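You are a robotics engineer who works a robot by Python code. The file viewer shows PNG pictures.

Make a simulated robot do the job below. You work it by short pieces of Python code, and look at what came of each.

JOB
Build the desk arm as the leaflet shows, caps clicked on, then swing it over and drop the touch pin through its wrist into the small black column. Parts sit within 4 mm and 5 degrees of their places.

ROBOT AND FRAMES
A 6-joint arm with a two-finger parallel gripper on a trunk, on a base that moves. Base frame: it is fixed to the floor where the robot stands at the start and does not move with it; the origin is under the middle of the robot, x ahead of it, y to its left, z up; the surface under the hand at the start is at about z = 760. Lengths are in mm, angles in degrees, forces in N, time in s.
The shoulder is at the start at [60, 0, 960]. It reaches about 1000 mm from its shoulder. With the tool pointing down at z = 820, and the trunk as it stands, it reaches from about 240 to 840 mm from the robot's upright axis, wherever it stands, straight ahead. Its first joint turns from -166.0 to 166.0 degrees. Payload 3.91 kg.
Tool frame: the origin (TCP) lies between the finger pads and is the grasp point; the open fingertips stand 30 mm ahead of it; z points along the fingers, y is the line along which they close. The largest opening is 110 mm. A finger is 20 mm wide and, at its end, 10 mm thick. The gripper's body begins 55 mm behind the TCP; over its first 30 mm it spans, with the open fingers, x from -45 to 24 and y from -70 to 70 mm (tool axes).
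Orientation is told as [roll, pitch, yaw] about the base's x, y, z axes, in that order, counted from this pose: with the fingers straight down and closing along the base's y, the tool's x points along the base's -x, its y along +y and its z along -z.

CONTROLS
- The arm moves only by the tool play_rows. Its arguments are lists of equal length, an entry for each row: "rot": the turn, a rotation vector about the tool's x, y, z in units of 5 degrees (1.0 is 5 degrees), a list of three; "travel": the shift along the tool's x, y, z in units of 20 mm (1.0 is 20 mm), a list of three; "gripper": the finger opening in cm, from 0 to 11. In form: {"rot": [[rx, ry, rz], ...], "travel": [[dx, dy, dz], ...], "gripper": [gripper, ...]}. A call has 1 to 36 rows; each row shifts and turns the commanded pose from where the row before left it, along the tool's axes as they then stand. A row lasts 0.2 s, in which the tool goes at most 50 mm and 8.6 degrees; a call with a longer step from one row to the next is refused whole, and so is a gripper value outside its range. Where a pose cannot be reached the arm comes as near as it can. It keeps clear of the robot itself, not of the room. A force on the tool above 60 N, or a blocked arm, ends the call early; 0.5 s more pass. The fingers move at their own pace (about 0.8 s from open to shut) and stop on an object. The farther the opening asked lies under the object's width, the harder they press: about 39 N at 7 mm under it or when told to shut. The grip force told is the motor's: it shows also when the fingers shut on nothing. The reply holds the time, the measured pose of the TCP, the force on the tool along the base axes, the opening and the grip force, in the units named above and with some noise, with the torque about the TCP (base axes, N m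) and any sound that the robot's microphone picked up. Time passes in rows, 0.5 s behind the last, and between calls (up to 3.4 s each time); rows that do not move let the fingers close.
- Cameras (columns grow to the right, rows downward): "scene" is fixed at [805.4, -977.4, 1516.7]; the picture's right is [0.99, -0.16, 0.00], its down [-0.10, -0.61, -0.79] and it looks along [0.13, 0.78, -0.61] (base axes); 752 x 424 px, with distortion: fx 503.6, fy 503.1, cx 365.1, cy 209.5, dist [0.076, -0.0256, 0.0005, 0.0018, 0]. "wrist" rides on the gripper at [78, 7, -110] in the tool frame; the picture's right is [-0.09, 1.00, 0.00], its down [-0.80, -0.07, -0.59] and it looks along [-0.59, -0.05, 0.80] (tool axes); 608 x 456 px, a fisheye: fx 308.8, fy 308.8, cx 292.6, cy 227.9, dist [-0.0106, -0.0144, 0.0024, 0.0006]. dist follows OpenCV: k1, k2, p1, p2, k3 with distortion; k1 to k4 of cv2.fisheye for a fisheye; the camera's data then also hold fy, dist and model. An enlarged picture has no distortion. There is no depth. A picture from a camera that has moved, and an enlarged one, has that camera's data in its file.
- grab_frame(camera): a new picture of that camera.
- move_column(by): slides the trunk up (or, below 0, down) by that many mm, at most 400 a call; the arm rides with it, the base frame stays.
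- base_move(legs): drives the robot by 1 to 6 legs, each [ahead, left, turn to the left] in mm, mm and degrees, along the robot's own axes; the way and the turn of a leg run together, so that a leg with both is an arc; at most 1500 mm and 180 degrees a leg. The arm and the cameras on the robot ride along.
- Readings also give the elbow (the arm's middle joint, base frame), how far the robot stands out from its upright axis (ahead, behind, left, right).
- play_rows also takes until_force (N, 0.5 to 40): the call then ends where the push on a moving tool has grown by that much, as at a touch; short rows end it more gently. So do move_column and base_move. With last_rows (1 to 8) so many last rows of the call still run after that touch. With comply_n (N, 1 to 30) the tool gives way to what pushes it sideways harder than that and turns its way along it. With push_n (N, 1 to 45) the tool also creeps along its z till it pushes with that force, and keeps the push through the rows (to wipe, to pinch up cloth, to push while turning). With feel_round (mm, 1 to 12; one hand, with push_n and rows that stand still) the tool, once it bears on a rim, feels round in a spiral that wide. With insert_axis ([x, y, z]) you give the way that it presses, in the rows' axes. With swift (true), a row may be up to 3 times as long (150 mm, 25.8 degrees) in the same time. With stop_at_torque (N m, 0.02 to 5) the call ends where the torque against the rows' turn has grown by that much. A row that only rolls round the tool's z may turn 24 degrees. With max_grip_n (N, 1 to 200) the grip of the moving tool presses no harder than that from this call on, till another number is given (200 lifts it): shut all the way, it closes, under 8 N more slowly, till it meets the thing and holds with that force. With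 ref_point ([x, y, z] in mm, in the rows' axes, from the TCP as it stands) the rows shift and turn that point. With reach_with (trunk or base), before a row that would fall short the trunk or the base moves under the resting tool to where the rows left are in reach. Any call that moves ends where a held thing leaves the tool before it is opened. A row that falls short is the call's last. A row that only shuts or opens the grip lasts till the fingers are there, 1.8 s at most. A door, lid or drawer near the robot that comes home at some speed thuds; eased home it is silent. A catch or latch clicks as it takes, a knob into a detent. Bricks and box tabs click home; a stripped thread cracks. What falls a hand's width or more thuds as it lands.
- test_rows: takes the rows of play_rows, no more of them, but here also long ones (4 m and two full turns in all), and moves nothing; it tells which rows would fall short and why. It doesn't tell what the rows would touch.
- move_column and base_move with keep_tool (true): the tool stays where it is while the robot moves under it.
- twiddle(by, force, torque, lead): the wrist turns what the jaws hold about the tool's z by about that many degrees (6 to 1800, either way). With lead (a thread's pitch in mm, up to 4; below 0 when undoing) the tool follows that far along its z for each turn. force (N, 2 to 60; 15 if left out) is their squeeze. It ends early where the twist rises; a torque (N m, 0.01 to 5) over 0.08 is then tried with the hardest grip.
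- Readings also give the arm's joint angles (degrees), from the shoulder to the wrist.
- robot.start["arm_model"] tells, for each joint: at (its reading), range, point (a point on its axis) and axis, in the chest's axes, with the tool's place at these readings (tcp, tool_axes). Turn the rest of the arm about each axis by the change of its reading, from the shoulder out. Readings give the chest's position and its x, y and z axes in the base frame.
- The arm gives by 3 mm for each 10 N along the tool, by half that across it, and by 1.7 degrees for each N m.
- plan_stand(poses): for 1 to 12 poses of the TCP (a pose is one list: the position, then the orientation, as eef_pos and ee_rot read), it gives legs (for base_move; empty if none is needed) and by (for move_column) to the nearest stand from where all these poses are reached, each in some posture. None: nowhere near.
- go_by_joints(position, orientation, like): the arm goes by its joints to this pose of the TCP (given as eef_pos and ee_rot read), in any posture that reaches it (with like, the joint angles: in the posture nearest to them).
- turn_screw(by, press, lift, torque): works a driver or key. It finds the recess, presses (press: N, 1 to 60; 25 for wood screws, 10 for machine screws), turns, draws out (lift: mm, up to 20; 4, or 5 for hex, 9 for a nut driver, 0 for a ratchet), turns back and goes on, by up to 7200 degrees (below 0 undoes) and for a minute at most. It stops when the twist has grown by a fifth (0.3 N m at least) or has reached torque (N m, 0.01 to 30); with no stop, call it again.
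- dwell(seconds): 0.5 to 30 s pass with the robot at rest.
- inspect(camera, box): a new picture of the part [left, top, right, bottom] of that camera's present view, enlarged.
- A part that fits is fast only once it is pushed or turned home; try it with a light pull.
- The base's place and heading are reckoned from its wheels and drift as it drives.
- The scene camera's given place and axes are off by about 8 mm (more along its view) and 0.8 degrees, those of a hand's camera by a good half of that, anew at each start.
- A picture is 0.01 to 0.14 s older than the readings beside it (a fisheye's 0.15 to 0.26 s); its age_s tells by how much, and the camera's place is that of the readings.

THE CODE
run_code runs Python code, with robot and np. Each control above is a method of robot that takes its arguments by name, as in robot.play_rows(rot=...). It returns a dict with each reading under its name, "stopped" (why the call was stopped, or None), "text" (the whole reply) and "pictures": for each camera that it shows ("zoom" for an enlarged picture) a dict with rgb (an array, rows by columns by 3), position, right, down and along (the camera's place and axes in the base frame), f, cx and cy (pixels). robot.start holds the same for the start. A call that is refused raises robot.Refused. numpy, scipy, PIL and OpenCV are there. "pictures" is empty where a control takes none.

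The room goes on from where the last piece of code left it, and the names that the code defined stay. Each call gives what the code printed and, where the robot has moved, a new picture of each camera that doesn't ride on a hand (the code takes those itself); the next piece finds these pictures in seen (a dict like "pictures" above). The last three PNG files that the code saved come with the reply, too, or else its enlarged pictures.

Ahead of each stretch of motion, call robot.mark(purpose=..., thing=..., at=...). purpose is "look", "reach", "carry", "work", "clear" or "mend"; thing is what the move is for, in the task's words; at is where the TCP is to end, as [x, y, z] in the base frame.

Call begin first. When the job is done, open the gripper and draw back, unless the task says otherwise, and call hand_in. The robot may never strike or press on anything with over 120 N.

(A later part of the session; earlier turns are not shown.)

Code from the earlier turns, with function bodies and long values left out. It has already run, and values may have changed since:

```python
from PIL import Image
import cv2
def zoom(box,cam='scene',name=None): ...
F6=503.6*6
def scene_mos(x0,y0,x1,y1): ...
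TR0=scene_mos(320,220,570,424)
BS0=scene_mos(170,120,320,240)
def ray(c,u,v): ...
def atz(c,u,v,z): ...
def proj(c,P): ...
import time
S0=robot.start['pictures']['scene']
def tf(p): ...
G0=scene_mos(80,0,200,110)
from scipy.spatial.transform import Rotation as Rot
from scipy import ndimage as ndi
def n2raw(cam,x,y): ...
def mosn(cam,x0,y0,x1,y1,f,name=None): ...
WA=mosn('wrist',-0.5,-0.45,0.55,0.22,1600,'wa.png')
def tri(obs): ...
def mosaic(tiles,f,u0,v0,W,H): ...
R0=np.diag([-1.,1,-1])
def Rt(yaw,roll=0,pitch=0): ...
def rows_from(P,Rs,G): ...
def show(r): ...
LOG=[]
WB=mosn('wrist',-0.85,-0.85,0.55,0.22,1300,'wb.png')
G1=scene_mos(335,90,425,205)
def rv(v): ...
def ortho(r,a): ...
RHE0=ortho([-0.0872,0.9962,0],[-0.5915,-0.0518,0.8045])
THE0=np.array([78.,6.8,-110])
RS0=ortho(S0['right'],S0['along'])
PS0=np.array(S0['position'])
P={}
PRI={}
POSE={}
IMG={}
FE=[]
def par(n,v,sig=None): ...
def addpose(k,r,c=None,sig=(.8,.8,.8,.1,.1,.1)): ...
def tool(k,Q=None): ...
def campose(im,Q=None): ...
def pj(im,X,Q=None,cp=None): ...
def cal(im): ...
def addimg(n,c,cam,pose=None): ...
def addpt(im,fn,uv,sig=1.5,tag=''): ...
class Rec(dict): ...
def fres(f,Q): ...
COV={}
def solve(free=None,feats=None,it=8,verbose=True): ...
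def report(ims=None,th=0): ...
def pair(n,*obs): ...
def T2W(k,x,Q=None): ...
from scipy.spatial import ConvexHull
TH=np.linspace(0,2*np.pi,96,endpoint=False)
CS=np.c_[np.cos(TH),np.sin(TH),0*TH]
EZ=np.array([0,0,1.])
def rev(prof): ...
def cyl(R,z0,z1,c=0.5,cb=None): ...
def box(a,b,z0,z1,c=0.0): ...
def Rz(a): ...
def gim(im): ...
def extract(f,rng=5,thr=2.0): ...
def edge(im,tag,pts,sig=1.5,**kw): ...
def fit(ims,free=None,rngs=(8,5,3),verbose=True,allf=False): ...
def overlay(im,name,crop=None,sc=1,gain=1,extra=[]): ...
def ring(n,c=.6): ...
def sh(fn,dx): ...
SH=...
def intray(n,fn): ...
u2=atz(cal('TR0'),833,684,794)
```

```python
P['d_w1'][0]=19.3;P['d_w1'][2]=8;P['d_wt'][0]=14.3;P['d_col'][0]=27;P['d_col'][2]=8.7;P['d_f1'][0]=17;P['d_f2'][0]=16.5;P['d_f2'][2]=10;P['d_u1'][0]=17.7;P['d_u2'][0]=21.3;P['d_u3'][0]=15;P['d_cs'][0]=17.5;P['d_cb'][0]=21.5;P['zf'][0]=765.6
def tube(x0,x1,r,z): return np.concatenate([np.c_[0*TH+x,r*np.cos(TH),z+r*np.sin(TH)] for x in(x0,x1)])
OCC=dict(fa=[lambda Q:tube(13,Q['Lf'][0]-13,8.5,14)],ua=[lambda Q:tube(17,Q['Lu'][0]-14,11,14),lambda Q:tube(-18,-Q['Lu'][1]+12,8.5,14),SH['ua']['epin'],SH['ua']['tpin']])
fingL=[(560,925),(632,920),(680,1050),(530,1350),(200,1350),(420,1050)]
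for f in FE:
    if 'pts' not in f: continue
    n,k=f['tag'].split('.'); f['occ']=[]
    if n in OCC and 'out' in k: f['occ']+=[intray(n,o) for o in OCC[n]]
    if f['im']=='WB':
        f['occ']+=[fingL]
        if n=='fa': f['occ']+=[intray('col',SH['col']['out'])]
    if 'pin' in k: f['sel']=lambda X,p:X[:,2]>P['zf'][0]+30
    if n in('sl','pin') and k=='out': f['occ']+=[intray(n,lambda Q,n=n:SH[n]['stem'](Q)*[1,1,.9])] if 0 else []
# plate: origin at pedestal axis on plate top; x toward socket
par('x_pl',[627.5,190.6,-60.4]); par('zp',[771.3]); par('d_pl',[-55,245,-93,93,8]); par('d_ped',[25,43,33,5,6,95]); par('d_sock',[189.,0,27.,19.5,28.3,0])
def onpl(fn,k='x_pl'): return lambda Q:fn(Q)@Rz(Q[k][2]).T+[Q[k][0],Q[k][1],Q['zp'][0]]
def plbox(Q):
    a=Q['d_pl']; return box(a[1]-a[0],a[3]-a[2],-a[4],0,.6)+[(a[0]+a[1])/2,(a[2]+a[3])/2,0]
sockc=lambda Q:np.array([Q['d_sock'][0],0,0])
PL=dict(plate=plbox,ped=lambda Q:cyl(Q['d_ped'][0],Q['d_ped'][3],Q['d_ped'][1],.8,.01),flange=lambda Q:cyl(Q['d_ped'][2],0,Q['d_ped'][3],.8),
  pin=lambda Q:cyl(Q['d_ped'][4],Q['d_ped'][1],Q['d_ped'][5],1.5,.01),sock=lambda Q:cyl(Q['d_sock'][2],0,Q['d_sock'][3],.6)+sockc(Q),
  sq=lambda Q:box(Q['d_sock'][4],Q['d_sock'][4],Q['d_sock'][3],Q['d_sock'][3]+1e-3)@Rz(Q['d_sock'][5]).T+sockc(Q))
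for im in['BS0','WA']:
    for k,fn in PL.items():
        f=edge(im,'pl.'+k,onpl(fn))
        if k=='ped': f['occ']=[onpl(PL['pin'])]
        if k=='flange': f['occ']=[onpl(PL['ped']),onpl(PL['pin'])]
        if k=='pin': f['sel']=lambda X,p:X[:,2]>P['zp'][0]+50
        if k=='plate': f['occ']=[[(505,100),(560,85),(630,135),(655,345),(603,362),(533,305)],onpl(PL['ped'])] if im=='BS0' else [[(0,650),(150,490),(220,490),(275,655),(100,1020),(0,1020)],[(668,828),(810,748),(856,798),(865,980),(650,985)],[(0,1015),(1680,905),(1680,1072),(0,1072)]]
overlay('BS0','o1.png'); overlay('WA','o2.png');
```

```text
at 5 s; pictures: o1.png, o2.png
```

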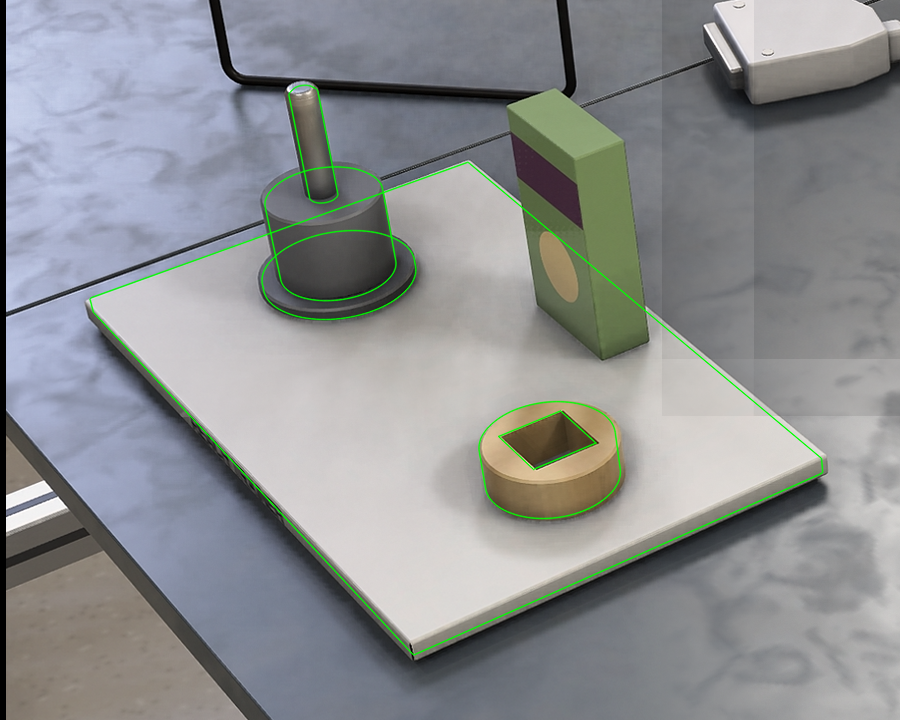

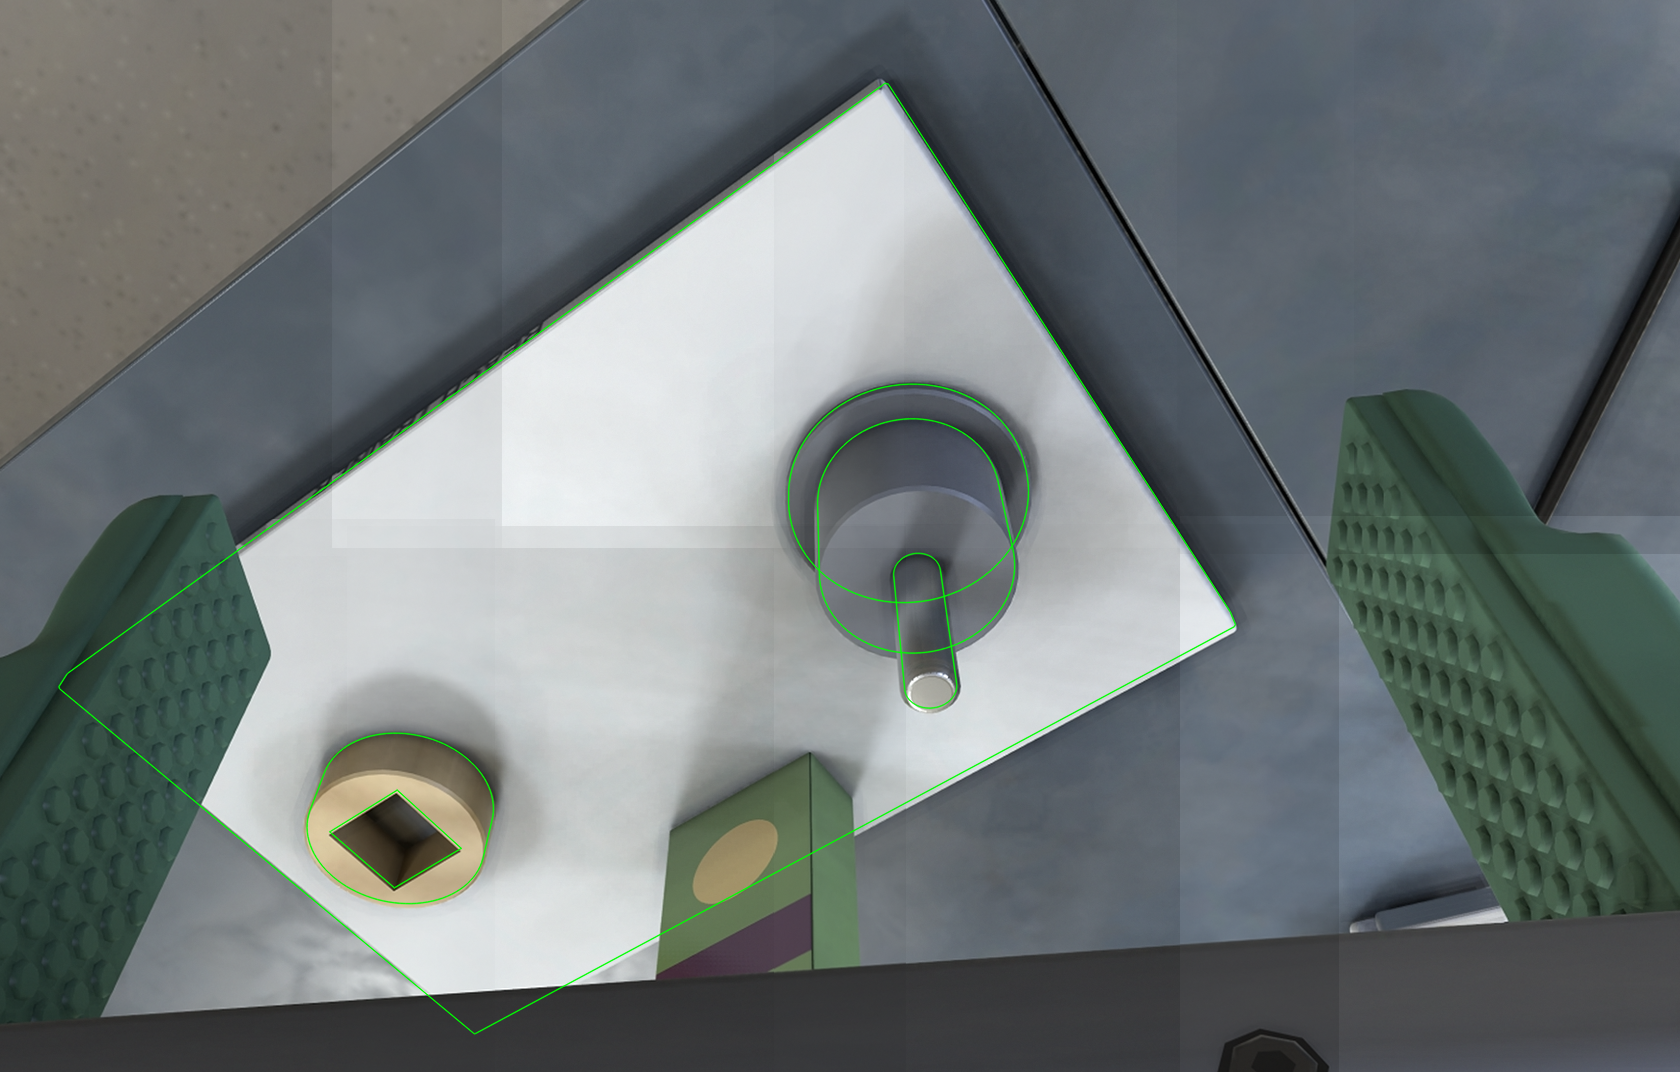

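```python
def plrect(Q):
    a=Q['d_pl']; return np.array([[x,y,-.3] for x in a[:2] for y in a[2:4]])
f=[f for f in FE if f['im']=='WA' and f['tag']=='pl.plate'][0]; f['pts']=onpl(plrect)
P['d_pl'][:]=[-56,247,-94,94,9]; P['d_ped'][:]=[25.5,44,33.5,5,6.7,95.5]; P['d_sock'][2]=27.7
FE[:]=[f for f in FE if not(f.get('pt') and f['tag'][:2]=='p_' and f['tag'] not in('p_b1','p_b3','p_b4','p_g3'))]
par('fx',[10.],[.3])
def fingers(im,gap,zmin=-25):
    k=IMG[im]['pose']
    for s in(-1,1):
        edge(im,'fing.far%d'%s,lambda Q,s=s:T2W(k,[[-Q['fx'][0],s*gap/2,27],[-Q['fx'][0],s*gap/2,zmin]],Q),line=True,sig=3)
        edge(im,'fing.tip%d'%s,lambda Q,s=s:T2W(k,[[-8,s*gap/2,30],[8,s*gap/2,30]],Q),line=True,sig=3)
fingers('WA',109.9,-12); fingers('WB',109.9,-12)
ims=['TR0','WB','BS0','WA','G0','G1']
t0=time.time(); fit(ims); print(time.time()-t0); report(th=.8)
overlay('TR0','o1.png',(150,30,1350,970)); overlay('WB','o2.png',(200,270,1819,1390)); overlay('WA','o3.png');
```

```text
S [  4.88   4.25 -12.91  -0.13  -0.11  -0.01] +- [1.73 2.92 1.83 0.06 0.04 0.12]
H [ 0.98  1.95 -0.94 -0.22  0.31  0.24] +- [0.22 0.27 0.14 0.06 0.08 0.08]
TA [ 9.75 -6.71 -0.3  -0.04  0.08 -0.33] +- [1.86 2.77 0.74 0.07 0.08 0.11]
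TB [-0.3   0.13  0.43  0.02 -0.07  0.02] +- [0.79 0.79 0.74 0.07 0.08 0.09]
p_b1 [1072.17 -269.11  792.46] +- [1.33 1.01 2.04]
p_b3 [1161.44 -269.74  793.5 ] +- [1.65 1.1  2.04]
p_b4 [1140.28 -231.58  793.24] +- [1.59 1.12 2.06]
p_g3 [716.9  150.97 773.34] +- [1.41 2.67 1.63]
fw [9.42] +- [0.11]
zf [766.66] +- [1.96]
d_w1 [19.6   8.82  8.15] +- [0.1  0.19 0.07]
d_w2 [14.68  8.92  6.06] +- [0.11 0.22 0.12]
d_wt [14.26 25.9   5.19] +- [0.08 0.23 0.09]
d_col [27.54 77.08  8.43] +- [0.14 0.36 0.07]
d_f1 [17.77 29.6   4.95] +- [0.11 0.25 0.16]
d_f2 [16.88 28.59 10.02] +- [0.09 0.21 0.07]
Lf [113.76] +- [0.49]
d_u1 [17.68 31.45  4.88 79.94] +- [0.09 0.25 0.04 0.42]
d_u2 [21.79 31.15  7.02] +- [0.11 0.26 0.14]
d_u3 [15.73 23.37  3.88 41.04] +- [0.12 0.26 0.14 0.43]
Lu [123.78  59.38] +- [0.53 0.28]
d_cs [17.77 14.37] +- [0.11 0.27]
d_cb [21.73 14.52] +- [0.12 0.25]
d_sl [14.83 51.17 39.56  8.    3.95] +- [  0.11   0.31   0.3  316.23   0.21]
d_pin [ 8.72 91.44 73.54  3.3 ] +- [  0.09   0.46   0.41 316.23]
tb [0.11] +- [0.27]
x_w1 [ 897.97 -381.56] +- [0.87 0.94]
x_w2 [1133.49 -335.51] +- [1.45 0.97]
x_wt [ 955.03 -338.18] +- [0.93 0.87]
x_sl [1100.95 -279.52] +- [1.32 0.9 ]
x_pin [1135.31 -259.9 ] +- [1.43 0.93]
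x_col [1020.79 -301.77  -18.33] +- [1.07 0.85 0.29]
x_fa [1064.83 -338.02  210.18] +- [1.21 0.92 0.13]
x_ua [1060.7  -454.25  193.49] +- [1.25 1.14 0.12]
x_cs [1191.72 -337.98] +- [1.66 1.03]
x_cb [1219.41 -389.58] +- [1.77 1.13]
x_pl [630.53 185.95 -60.15] +- [1.49 2.71 0.12]
zp [773.1] +- [1.49]
d_pl [-55.35 242.54 -93.94  94.05  10.01] +- [0.19 0.77 0.29 0.33 0.34]
d_ped [25.71 44.78 33.53  6.34  6.91 95.34] +- [0.1  0.26 0.12 0.24 0.05 0.42]
d_sock [188.58   0.    27.57  19.83  28.26  -0.01] +- [  0.58 316.23   0.11   0.16   0.15   0.41]
fx [9.53] +- [0.12]
4.120046854019165
WA finger 2 mean -0.36 rms 1.12
WA finger 2 mean -0.48 rms 0.81
WA finger 2 mean -0.79 rms 0.98
G0 finger 2 mean -2.71 rms 3.70
G1 finger 2 mean -0.82 rms 1.03
TR0 w1.out 78 mean 0.32 rms 1.04
TR0 w2.hole 15 mean 0.12 rms 0.93
TR0 wt.out 63 mean -0.57 rms 1.36
TR0 fa.hole 17 mean -0.24 rms 1.90
TR0 fa.out2 71 mean -0.22 rms 0.91
TR0 ua.hole 28 mean -0.17 rms 1.10
TR0 ua.tpin 16 mean 0.47 rms 1.33
TR0 sl.hole 13 mean -0.13 rms 2.29
WB w1.out 80 mean 0.59 rms 1.52
WB w2.out 48 mean 0.21 rms 0.93
WB fa.hole 18 mean -0.26 rms 1.32
WB fa.out2 75 mean -0.29 rms 1.05
WB ua.out 35 mean -0.25 rms 1.04
WB ua.eout 65 mean -0.22 rms 1.24
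WB ua.tpin 13 mean 0.70 rms 1.42
WB sl.hole 14 mean -0.21 rms 1.71
BS0 pl.ped 79 mean 0.09 rms 0.81
WA pl.ped 81 mean 0.03 rms 0.86
WA pl.sock 90 mean -0.07 rms 1.06
at 5 s; pictures: o1.png, o2.png, o3.png
```

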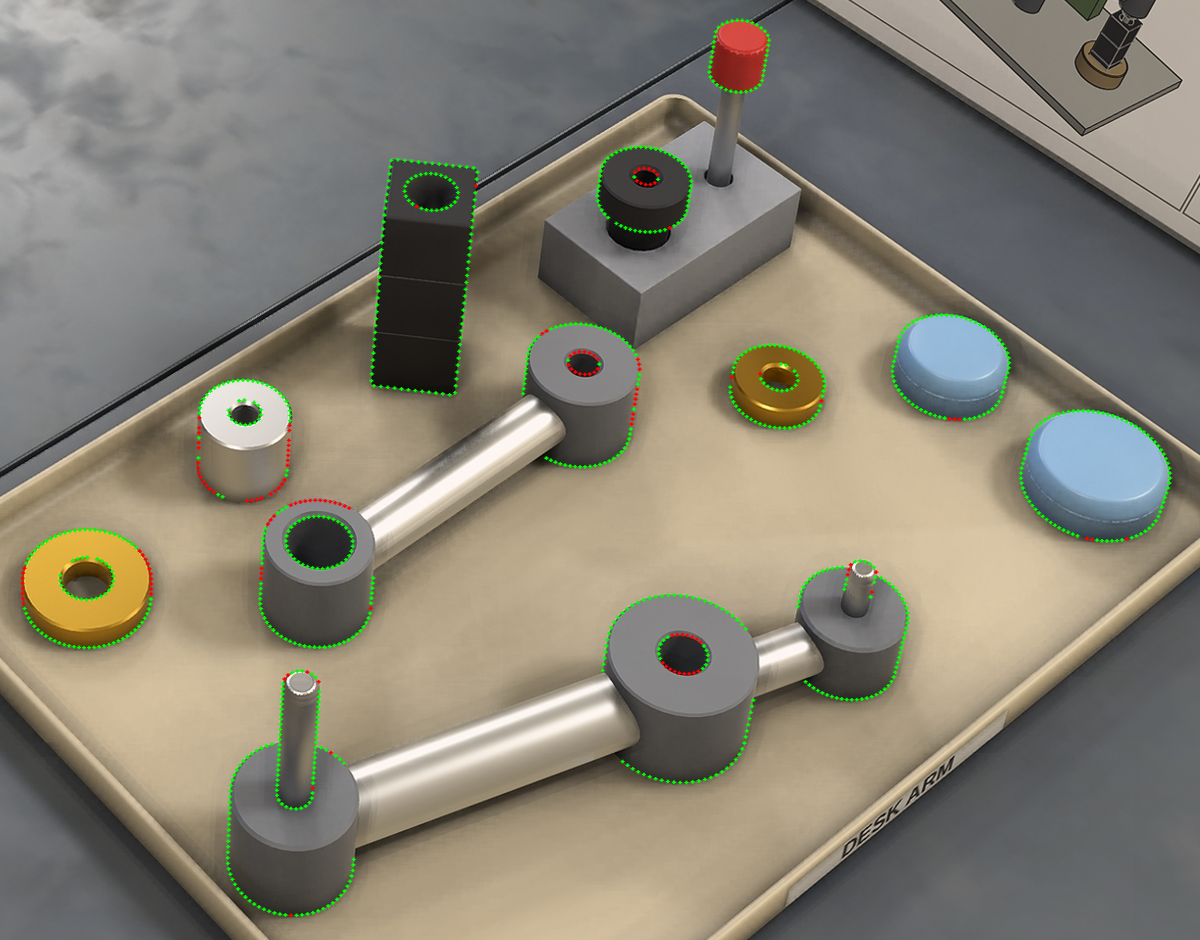

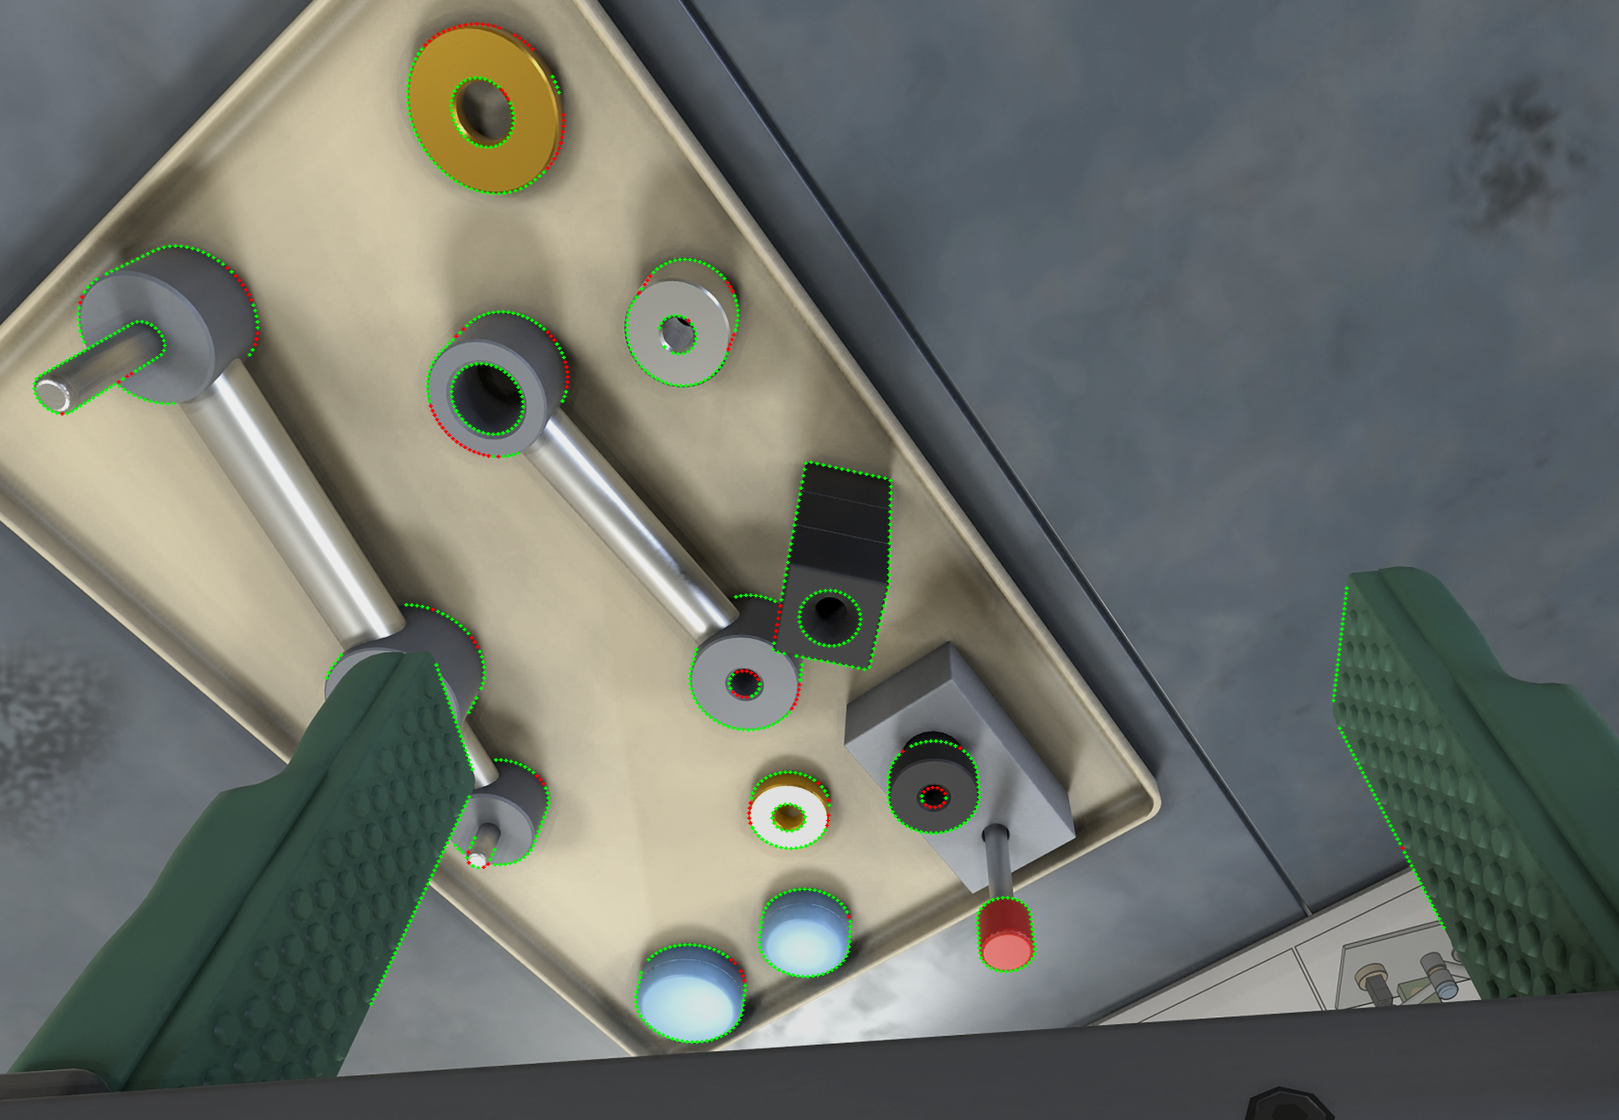

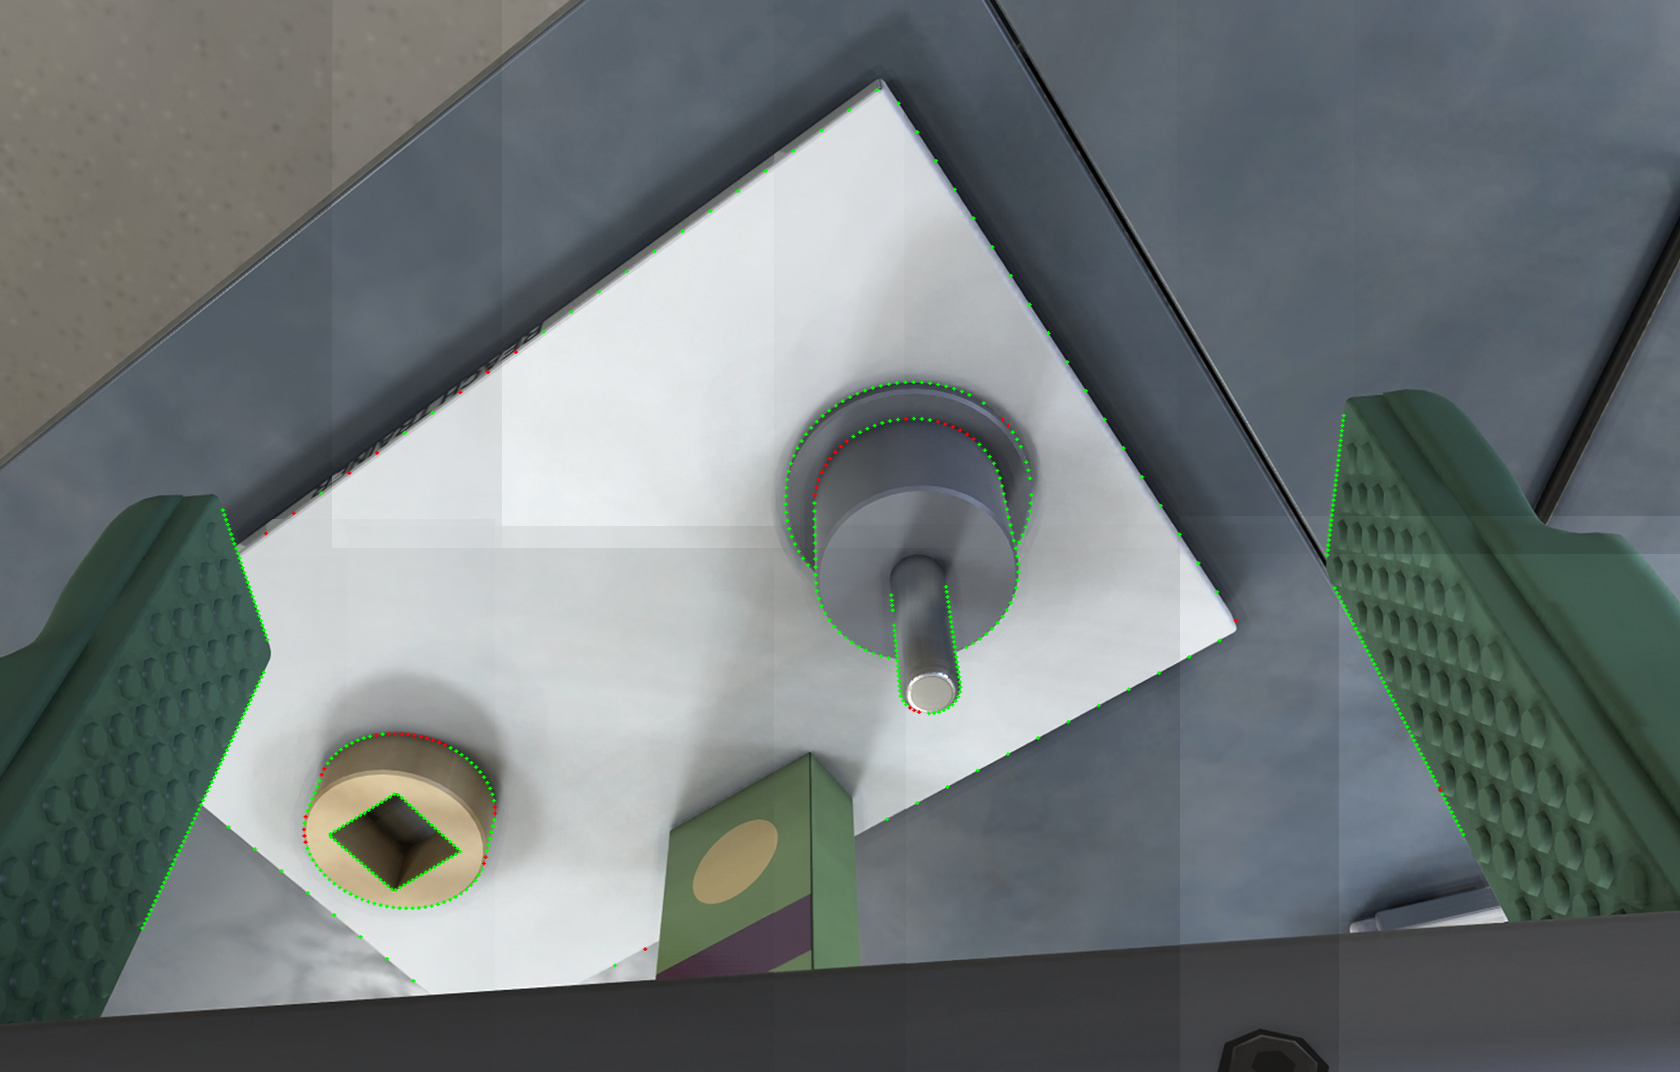

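```python
from scipy.spatial.transform import Slerp
CUR=dict(p=tool('B')[0],R=tool('B')[1],g=110.)
def yaw_of(R): M_=R@R0; return np.degrees(np.arctan2(M_[1,0],M_[0,0]))
def plan(vias,yaw=None,grip=None,vmax=45,acc=11,blend=70,ys=(0,1),gs=(0,1),R=None,tail=0,nmin=2,vend=0):
    pts=[CUR['p']]+[np.array(v,float) for v in vias]; D=[pts[0]]
    for i in range(1,len(pts)-1):
        a,b,c=pts[i-1:i+2]; la,lc=np.linalg.norm(b-a),np.linalg.norm(c-b)
        bl=blend[i-1] if np.ndim(blend) else blend
        ba,bc=(bl if np.ndim(bl) else (bl,bl))
        A=b+(a-b)/la*min(ba,la*(1 if i==1 else .5)); C=b+(c-b)/lc*min(bc,lc*(1 if i==len(pts)-2 else .5))
        for t in np.linspace(0,1,30): D.append((1-t)**2*A+2*t*(1-t)*b+t*t*C)
    D.append(pts[-1]); D=np.array(D); s=np.r_[0,np.cumsum(np.linalg.norm(np.diff(D,axis=0),axis=1)+1e-9)]; L=s[-1]
    R1=R if R is not None else (CUR['R'] if yaw is None else Rt(yaw))
    sl=Slerp([0,1],Rot.from_matrix([CUR['R'],R1]))
    ss=np.linspace(0,L,2001); sm=(ss[1:]+ss[:-1])/2; v=np.minimum(vmax,np.minimum(np.sqrt(2*acc*sm),np.sqrt(vend**2+2*acc*.7*(L-sm))))
    tt=np.r_[0,np.cumsum(np.diff(ss)/v)]; n=max(nmin,int(np.ceil(tt[-1])))
    st=lambda x:(lambda y:.5*y+.5*y*y*(3-2*y))(np.clip(x,0,1))
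    while True:
        u=np.linspace(0,1,n+1); si=np.interp(u*tt[-1],tt,ss)
        Pp=np.array([np.interp(si,s,D[:,j]) for j in range(3)]).T
        Rs=sl(st((u-ys[0])/(ys[1]-ys[0]))).as_matrix()
        g1=CUR['g'] if grip is None else grip
        G=CUR['g']+(g1-CUR['g'])*np.clip((u[1:]-gs[0])/(gs[1]-gs[0]),0,1)
        rw=rows_from(Pp,Rs,G)
        if np.linalg.norm(rw['rot'],axis=1).max()*5<=8.4: break
        n+=1
    for _ in range(tail): rw['rot'].append([0,0,0]); rw['travel'].append([0,0,0]); rw['gripper'].append(g1/10)
    return rw,Pp,Rs,g1
LAST={}
def brief(r):
    print('t',r['time_s'],'pos',r['eef_pos'],'rot',r['ee_rot'],'F',r['ft_force'],'T',r['wrist_torque'],'gap',r['finger_gap'],'grip',r['grip_force'],'stopped:',r['stopped'])
    known=('time_s','eef_pos','ee_rot','ft_force','wrist_torque','finger_gap','grip_force','joint angles','elbow','trunk travel','robot x','stands out','chest ')
    for l in r['text'].split('\n'):
        if not l.startswith(known): print('   >',l)
def run(rw,p1,R1,g1,**kw):
    r=robot.play_rows(**rw,**kw); LAST['r']=r; brief(r); LOG.append((r,dict(cmd=np.array(p1))))
    CUR.update(p=np.array(p1,float),R=R1,g=g1)
    if r['stopped']: CUR['p']=np.array(r['eef_pos'],float)
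    else: print('   cmd',CUR['p'],'rows',len(rw['rot']))
    return r
def glide(vias,kw={},**k):
    rw,Pp,Rs,g1=plan(vias,**k); return run(rw,Pp[-1],Rs[-1],g1,**kw)
def grip(g,n=1,**kw): return run(dict(rot=[[0,0,0]]*n,travel=[[0,0,0]]*n,gripper=[g/10]*n),CUR['p'],CUR['R'],g,**kw)
def snap(k,box=(-.6,-.7,.6,.22),f=1400):
    c=mosn('wrist',*box,f); addpose(k,LAST['r'],c); addimg('W'+k,c,'wrist',k); return 'W'+k
def ssnap(k,ctr,w=.12,h=.11,n=None):
    p,R=campose('TR0'); q=(np.array(ctr,float)-p)@R; x,y=q[:2]/q[2]
    c=mosn('scene',x-w,y-h,x+w,y+h,F6); addimg(n or 'S'+k,c,'scene',k); return n or 'S'+k
robot.mark(purpose='reach',thing='small black column',at=[1021,-302,840])
r=glide([[1020.8,-301.8,960],[1020.8,-301.8,895]],yaw=-18.3,grip=52,tail=1)
snap('C'); ssnap('C',[1021,-302,860],.08,.09)
Image.fromarray(IMG['WC']['rgb']).save('o1.png');Image.fromarray(IMG['SC']['rgb']).save('o2.png'); print(POSE['C'][0])
```

```text
t 8.2 pos [1019.8, -303.0, 894.8] rot [-0.2, 0.1, -18.4] F [0.1, -0.3, -0.2] T [0.01, 0.0, 0.0] gap 51.9 grip 0.0 stopped: None
   > joints allow a turn about the tool's z of: [130.0, -210.0]
   cmd [1020.8 -301.8  895. ] rows 11
[1020.16 -302.26  894.98]
at 8 s; pictures: scene, o1.png, o2.png
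```

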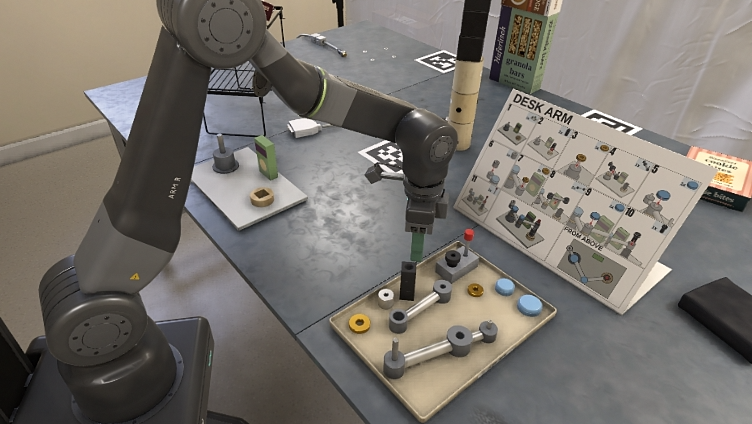

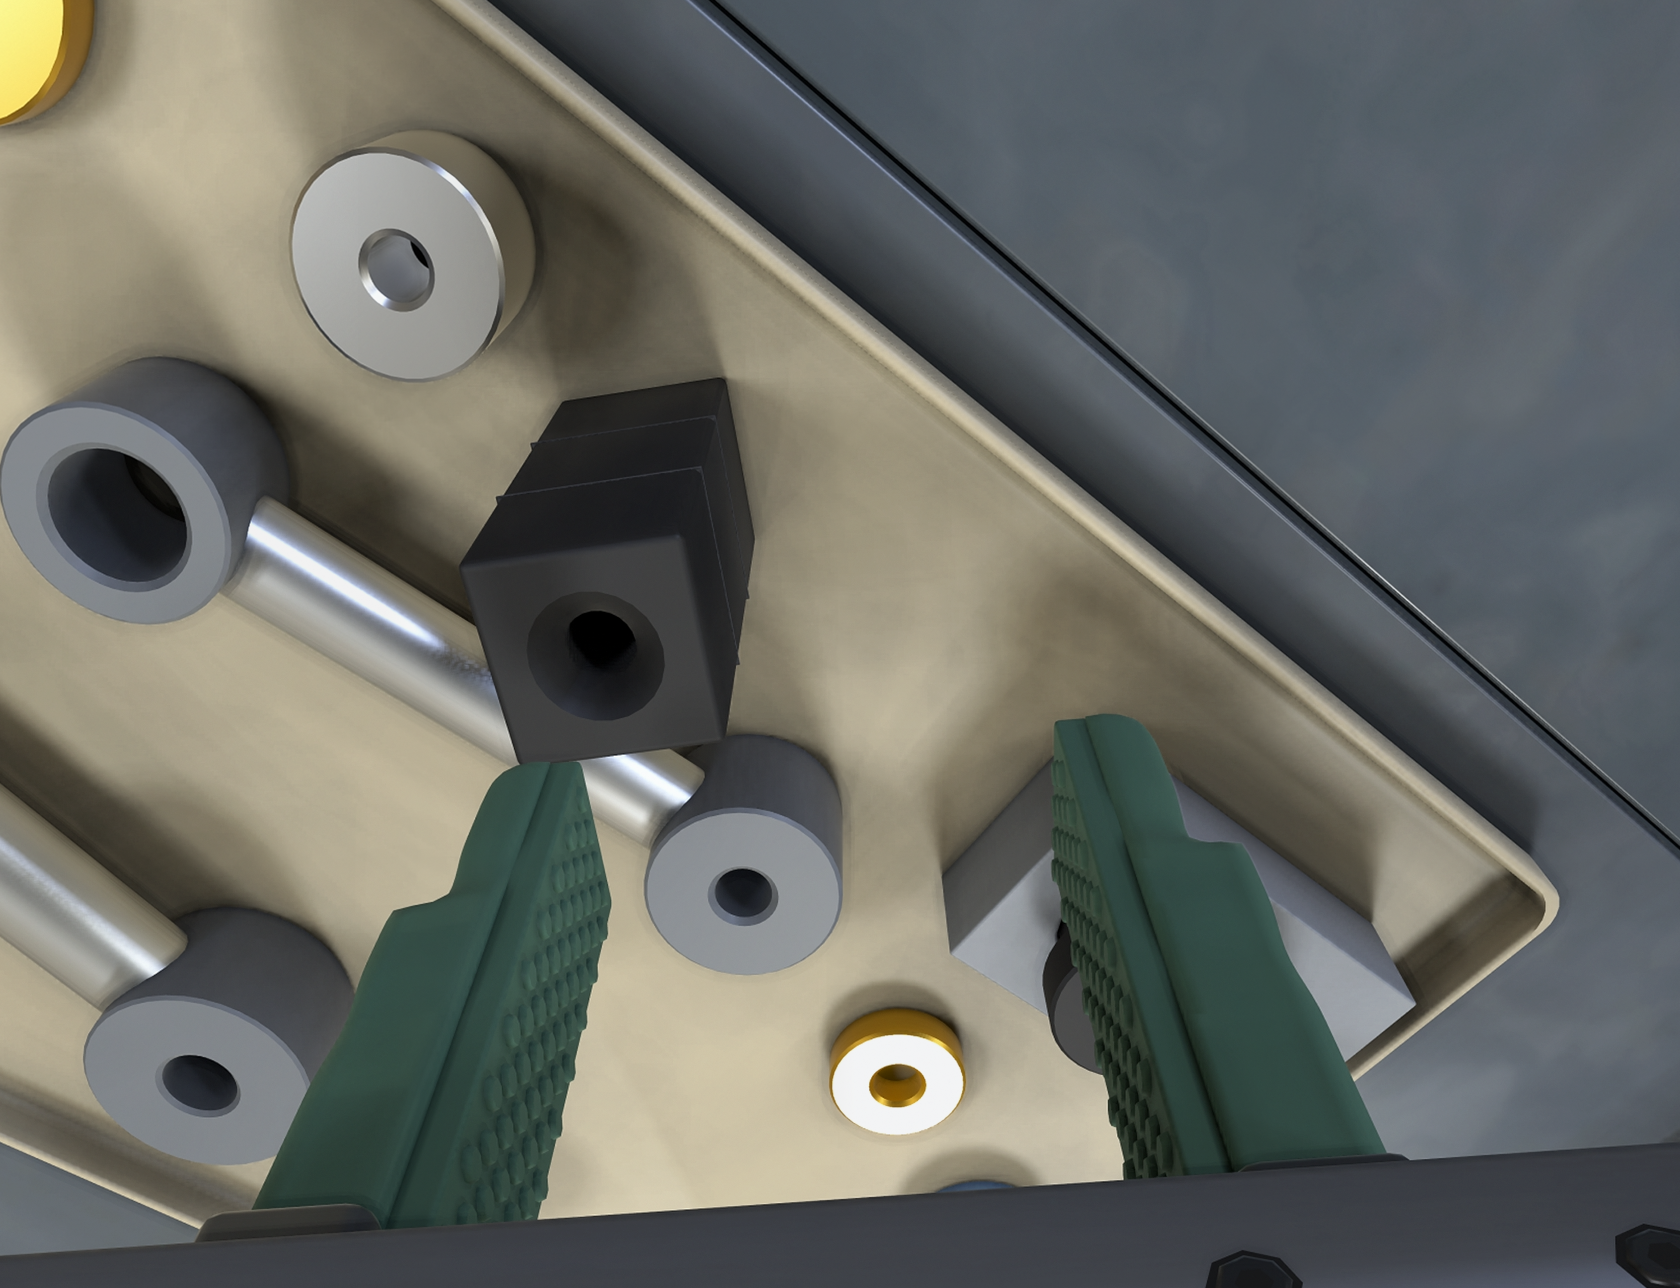

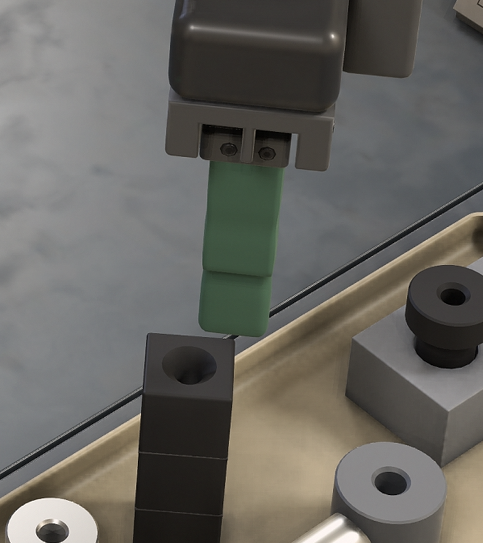

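```python
def intray(n,fn): 
    def g(Q):
        x=Q['x_'+n]; X=fn(Q)
        if len(x)>2: X=X@Rz(x[2]).T
        return X+[x[0],x[1],Q['zf'][0]]
    return g
pc,e=tri([(cal('WC'),596,656),(cal('SC'),189,365)]); print(pc,e)
par('x_col2',[pc[0],pc[1],-19])
def fingocc(k,gap): return [lambda Q,s=s:T2W(k,[[x,s*(gap/2+y),z] for x in(-10.7,10.7) for y,z in((-1,30.5),(9,30.5),(15,10),(-1,-55),(21,-55))],Q) for s in(-1,1)]+[lambda Q:T2W(k,[[x,y,z] for x in(-20,23) for y in(-75,75) for z in(-54,-80)],Q)]
def addpart(im,n,inst=None,keys=None,occ=[],place=None):
    inst=inst or n; place=place or (lambda fn:intray(inst,fn))
    for k,fn in SH[n].items():
        if (keys is None and k=='stem') or (keys is not None and k not in keys): continue
        o=list(occ)
        if n in OCC and 'out' in k: o+=[place(x) for x in OCC[n]]
        edge(im,inst+'.'+k,place(fn),occ=o)
fo=fingocc('C',52); co=[intray('col2',SH['col']['out'])]
addpart('WC','col','col2',occ=fo); addpart('SC','col','col2')
for n in['wt','fa','w2']: addpart('WC',n,occ=fo+co)
addpart('WC','ua',keys=['out','hole'],occ=fo)
overlay('WC','o1.png')
TR1=scene_mos(320,220,570,424); addimg('TR1',TR1,'scene')
a=IMG['TR0']['rgb'].astype(float); b=TR1['rgb'].astype(float)
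Image.fromarray(np.dstack([a.mean(2),b.mean(2),b.mean(2)]).astype(np.uint8)).resize((1000,816)).save('o2.png')
```

```text
[ 999.56 -323.79  843.77] [0.2626376114756325, 0.2626376114754593]
at 8 s; pictures: o1.png, o2.png
```

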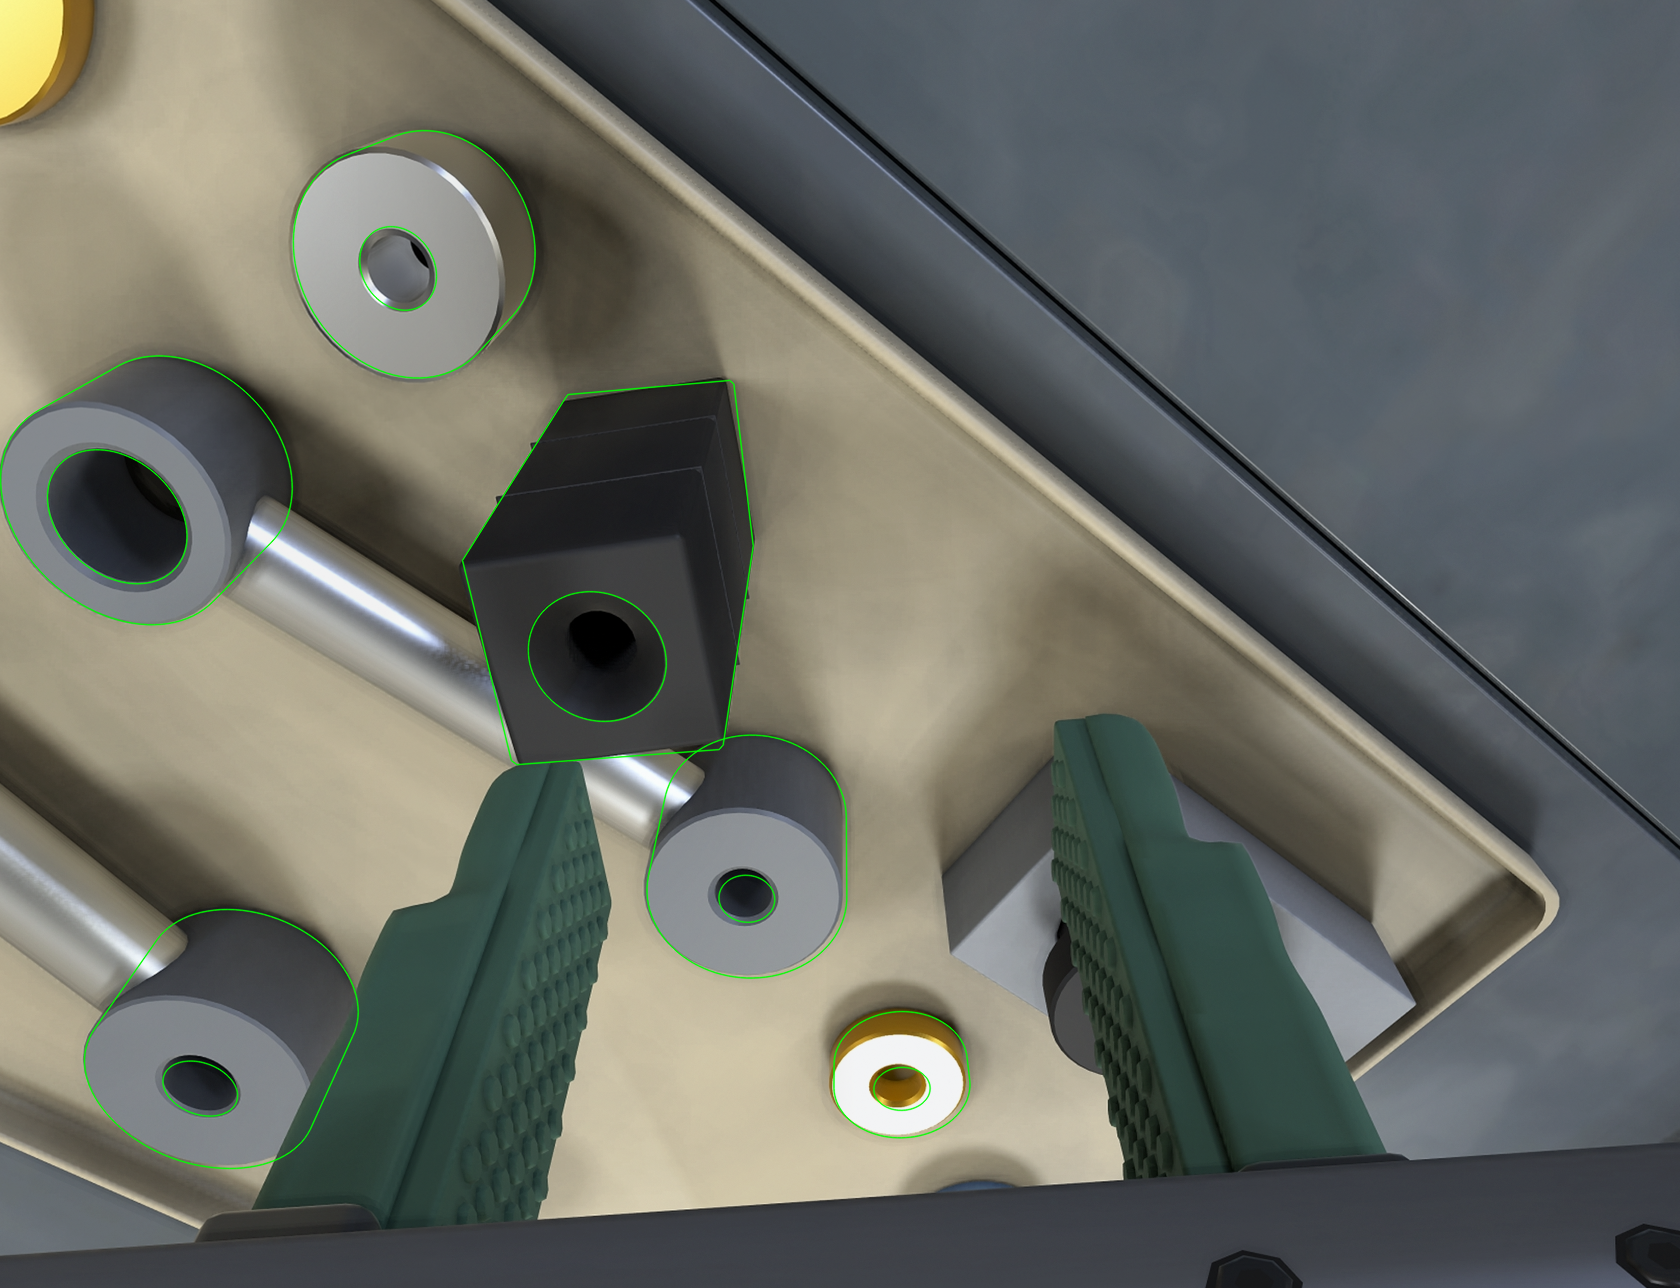

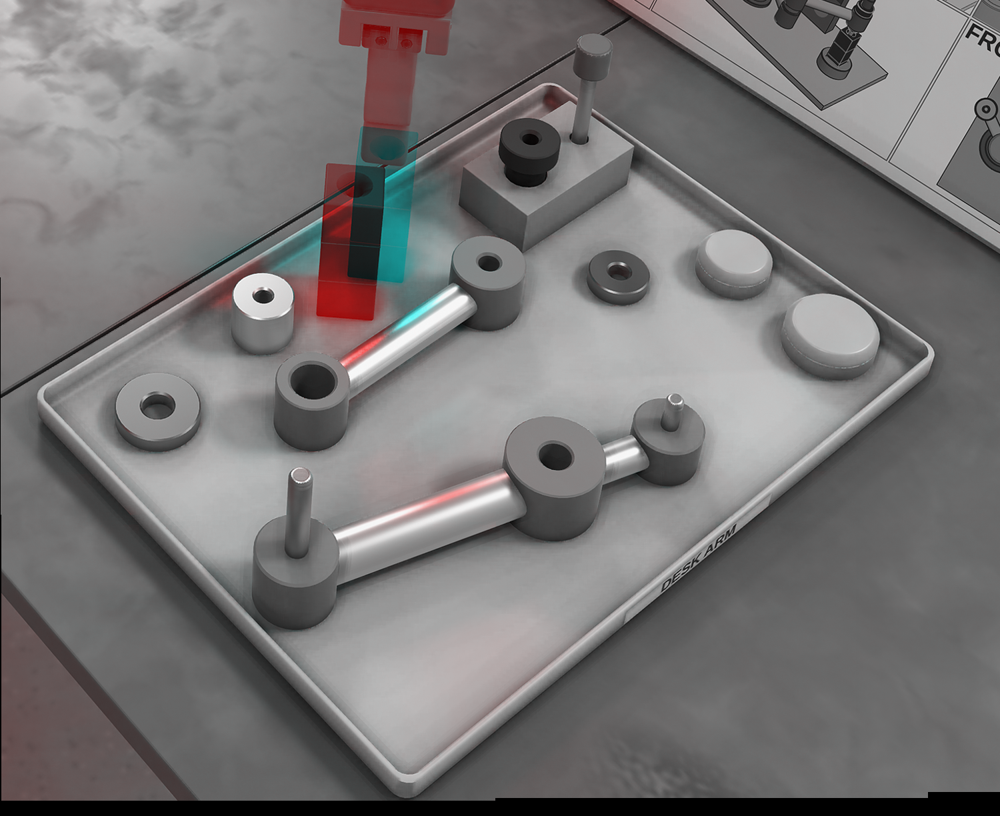

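```python
par('ch',[.9,.7],[.2,.2])
def ring(n,dz=0): return dict(out=lambda Q:cyl(Q[n][0],0,Q[n][1],Q['ch'][0],Q['ch'][1]),hole=lambda Q:rev([(Q[n][2],Q[n][1]-dz)]))
SH['w1']=ring('d_w1');SH['w2']=ring('d_w2');SH['wt']=ring('d_wt')
SH['fa']=dict(out=ring('d_f1')['out'],hole=ring('d_f1',1.1)['hole'],out2=sh(ring('d_f2')['out'],lambda Q:Q['Lf'][0]),hole2=sh(ring('d_f2',1.1)['hole'],lambda Q:Q['Lf'][0]))
SH['ua'].update(out=ring('d_u2')['out'],hole=ring('d_u2',1.1)['hole'],eout=sh(ring('d_u1')['out'],lambda Q:Q['Lu'][0]),tout=sh(ring('d_u3')['out'],lambda Q:-Q['Lu'][1]))
SH['sl']['hole']=lambda Q:rev([(Q['d_sl'][4],Q['d_sl'][1]-1.1)])
for f in FE:
    if 'pts' in f and f['im'] in('TR0','WB','WC'):
        n,k=f['tag'].split('.')
        if n in SH: f['pts']=intray(n,SH[n][k])
P['x_col2'][2]=-21.5
POSE['C']=((POSE['C'][0]*2+CUR['p'])/3,POSE['C'][1])
ims=['TR0','WB','BS0','WA','G0','G1','WC','SC']
fit(['WC','SC'],free=['TC','x_col2']); fit(ims,rngs=(5,3,3)); report(th=1)
overlay('WC','o1.png',(0,100,1100,1200)); print(tool('C')[0],yaw_of(tool('C')[1]))
```

```text
TC [-0.44  0.44  1.1   0.13 -0.13  0.01] +- [0.07 0.07 0.08 0.03 0.03 0.02]
x_col2 [ 999.68 -323.54  -15.09] +- [0.05 0.05 0.24]
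S [  4.44   2.   -12.59  -0.12  -0.1   -0.04] +- [1.41 2.28 1.66 0.05 0.04 0.1 ]
H [ 1.03  1.98 -0.92 -0.21  0.3   0.24] +- [0.19 0.24 0.12 0.05 0.06 0.07]
TA [ 9.51 -7.39 -0.29 -0.04  0.08 -0.37] +- [1.72 2.6  0.74 0.06 0.08 0.09]
TB [-0.17 -0.17 -0.11  0.01 -0.05 -0.01] +- [0.58 0.58 0.57 0.06 0.06 0.07]
p_b1 [1072.77 -269.56  790.95] +- [0.95 0.77 1.44]
p_b3 [1162.27 -270.25  791.99] +- [1.19 0.85 1.44]
p_b4 [1141.08 -231.98  791.74] +- [1.16 0.87 1.47]
p_g3 [716.96 150.06 773.04] +- [1.22 2.5  1.6 ]
fw [9.42] +- [0.11]
zf [764.98] +- [1.25]
d_w1 [19.75  8.88  8.2 ] +- [0.08 0.22 0.06]
d_w2 [14.68  9.17  6.13] +- [0.08 0.17 0.06]
d_wt [14.35 26.1   5.23] +- [0.06 0.22 0.03]
d_col [27.61 77.36  8.49] +- [0.1  0.3  0.03]
d_f1 [17.83 29.81  5.1 ] +- [0.07 0.18 0.05]
d_f2 [16.81 29.71 10.07] +- [0.06 0.19 0.04]
Lf [114.16] +- [0.37]
d_u1 [17.72 31.67  4.9  80.23] +- [0.08 0.26 0.04 0.38]
d_u2 [21.76 31.9   7.09] +- [0.09 0.19 0.05]
d_u3 [15.72 23.65  3.91 41.15] +- [0.09 0.27 0.12 0.42]
Lu [124.04  59.62] +- [0.41 0.22]
d_cs [17.79 14.5 ] +- [0.1  0.27]
d_cb [21.77 14.64] +- [0.11 0.25]
d_sl [14.87 51.4  39.75  8.    4.06] +- [  0.09   0.26   0.27 316.23   0.12]
d_pin [ 8.74 91.77 73.83  3.3 ] +- [  0.09   0.39   0.36 316.23]
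x_w1 [ 898.01 -382.11] +- [0.6 0.7]
x_w2 [1134.16 -336.16] +- [0.96 0.67]
x_wt [ 955.37 -338.71] +- [0.61 0.62]
x_sl [1101.64 -280.01] +- [0.87 0.61]
x_pin [1136.09 -260.36] +- [0.96 0.63]
x_col [1021.26 -302.26  -18.43] +- [0.69 0.59 0.28]
x_fa [1065.44 -338.61  210.14] +- [0.79 0.63 0.1 ]
x_ua [1061.11 -455.21  193.45] +- [0.82 0.84 0.1 ]
x_cs [1192.61 -338.67] +- [1.12 0.72]
x_cb [1220.35 -390.42] +- [1.21 0.81]
x_pl [630.53 185.15 -60.19] +- [1.31 2.56 0.1 ]
zp [772.79] +- [1.45]
d_pl [-55.39 242.81 -94.02  94.15  10.03] +- [0.19 0.74 0.28 0.32 0.33]
d_ped [25.73 44.83 33.56  6.41  6.91 95.42] +- [0.09 0.26 0.11 0.25 0.05 0.41]
d_sock [188.79   0.    27.6   19.85  28.29  -0.01] +- [  0.56 316.23   0.11   0.16   0.14   0.41]
fx [9.51] +- [0.12]
TC [-0.12  0.34  0.53 -0.01 -0.04  0.03] +- [0.59 0.58 0.64 0.06 0.06 0.07]
x_col2 [1000.18 -324.11  -15.48] +- [0.66 0.6  0.24]
ch [0.67 0.62] +- [0.06 0.13]
WA finger 2 mean -0.28 rms 1.06
WA finger 2 mean -0.78 rms 1.00
G0 finger 2 mean -2.87 rms 3.91
G1 finger 2 mean -1.44 rms 1.66
TR0 wt.out 63 mean -0.35 rms 1.27
TR0 ua.tpin 17 mean 0.50 rms 1.30
WB ua.eout 66 mean -0.19 rms 1.17
WA pl.sock 90 mean -0.07 rms 1.06
WC wt.out 85 mean -0.66 rms 1.62
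WC w2.out 82 mean 0.03 rms 1.23
WC ua.out 42 mean -0.57 rms 1.13
[1020.25 -301.77  895.52] -18.421819331840325
at 8 s; pictures: o1.png
```

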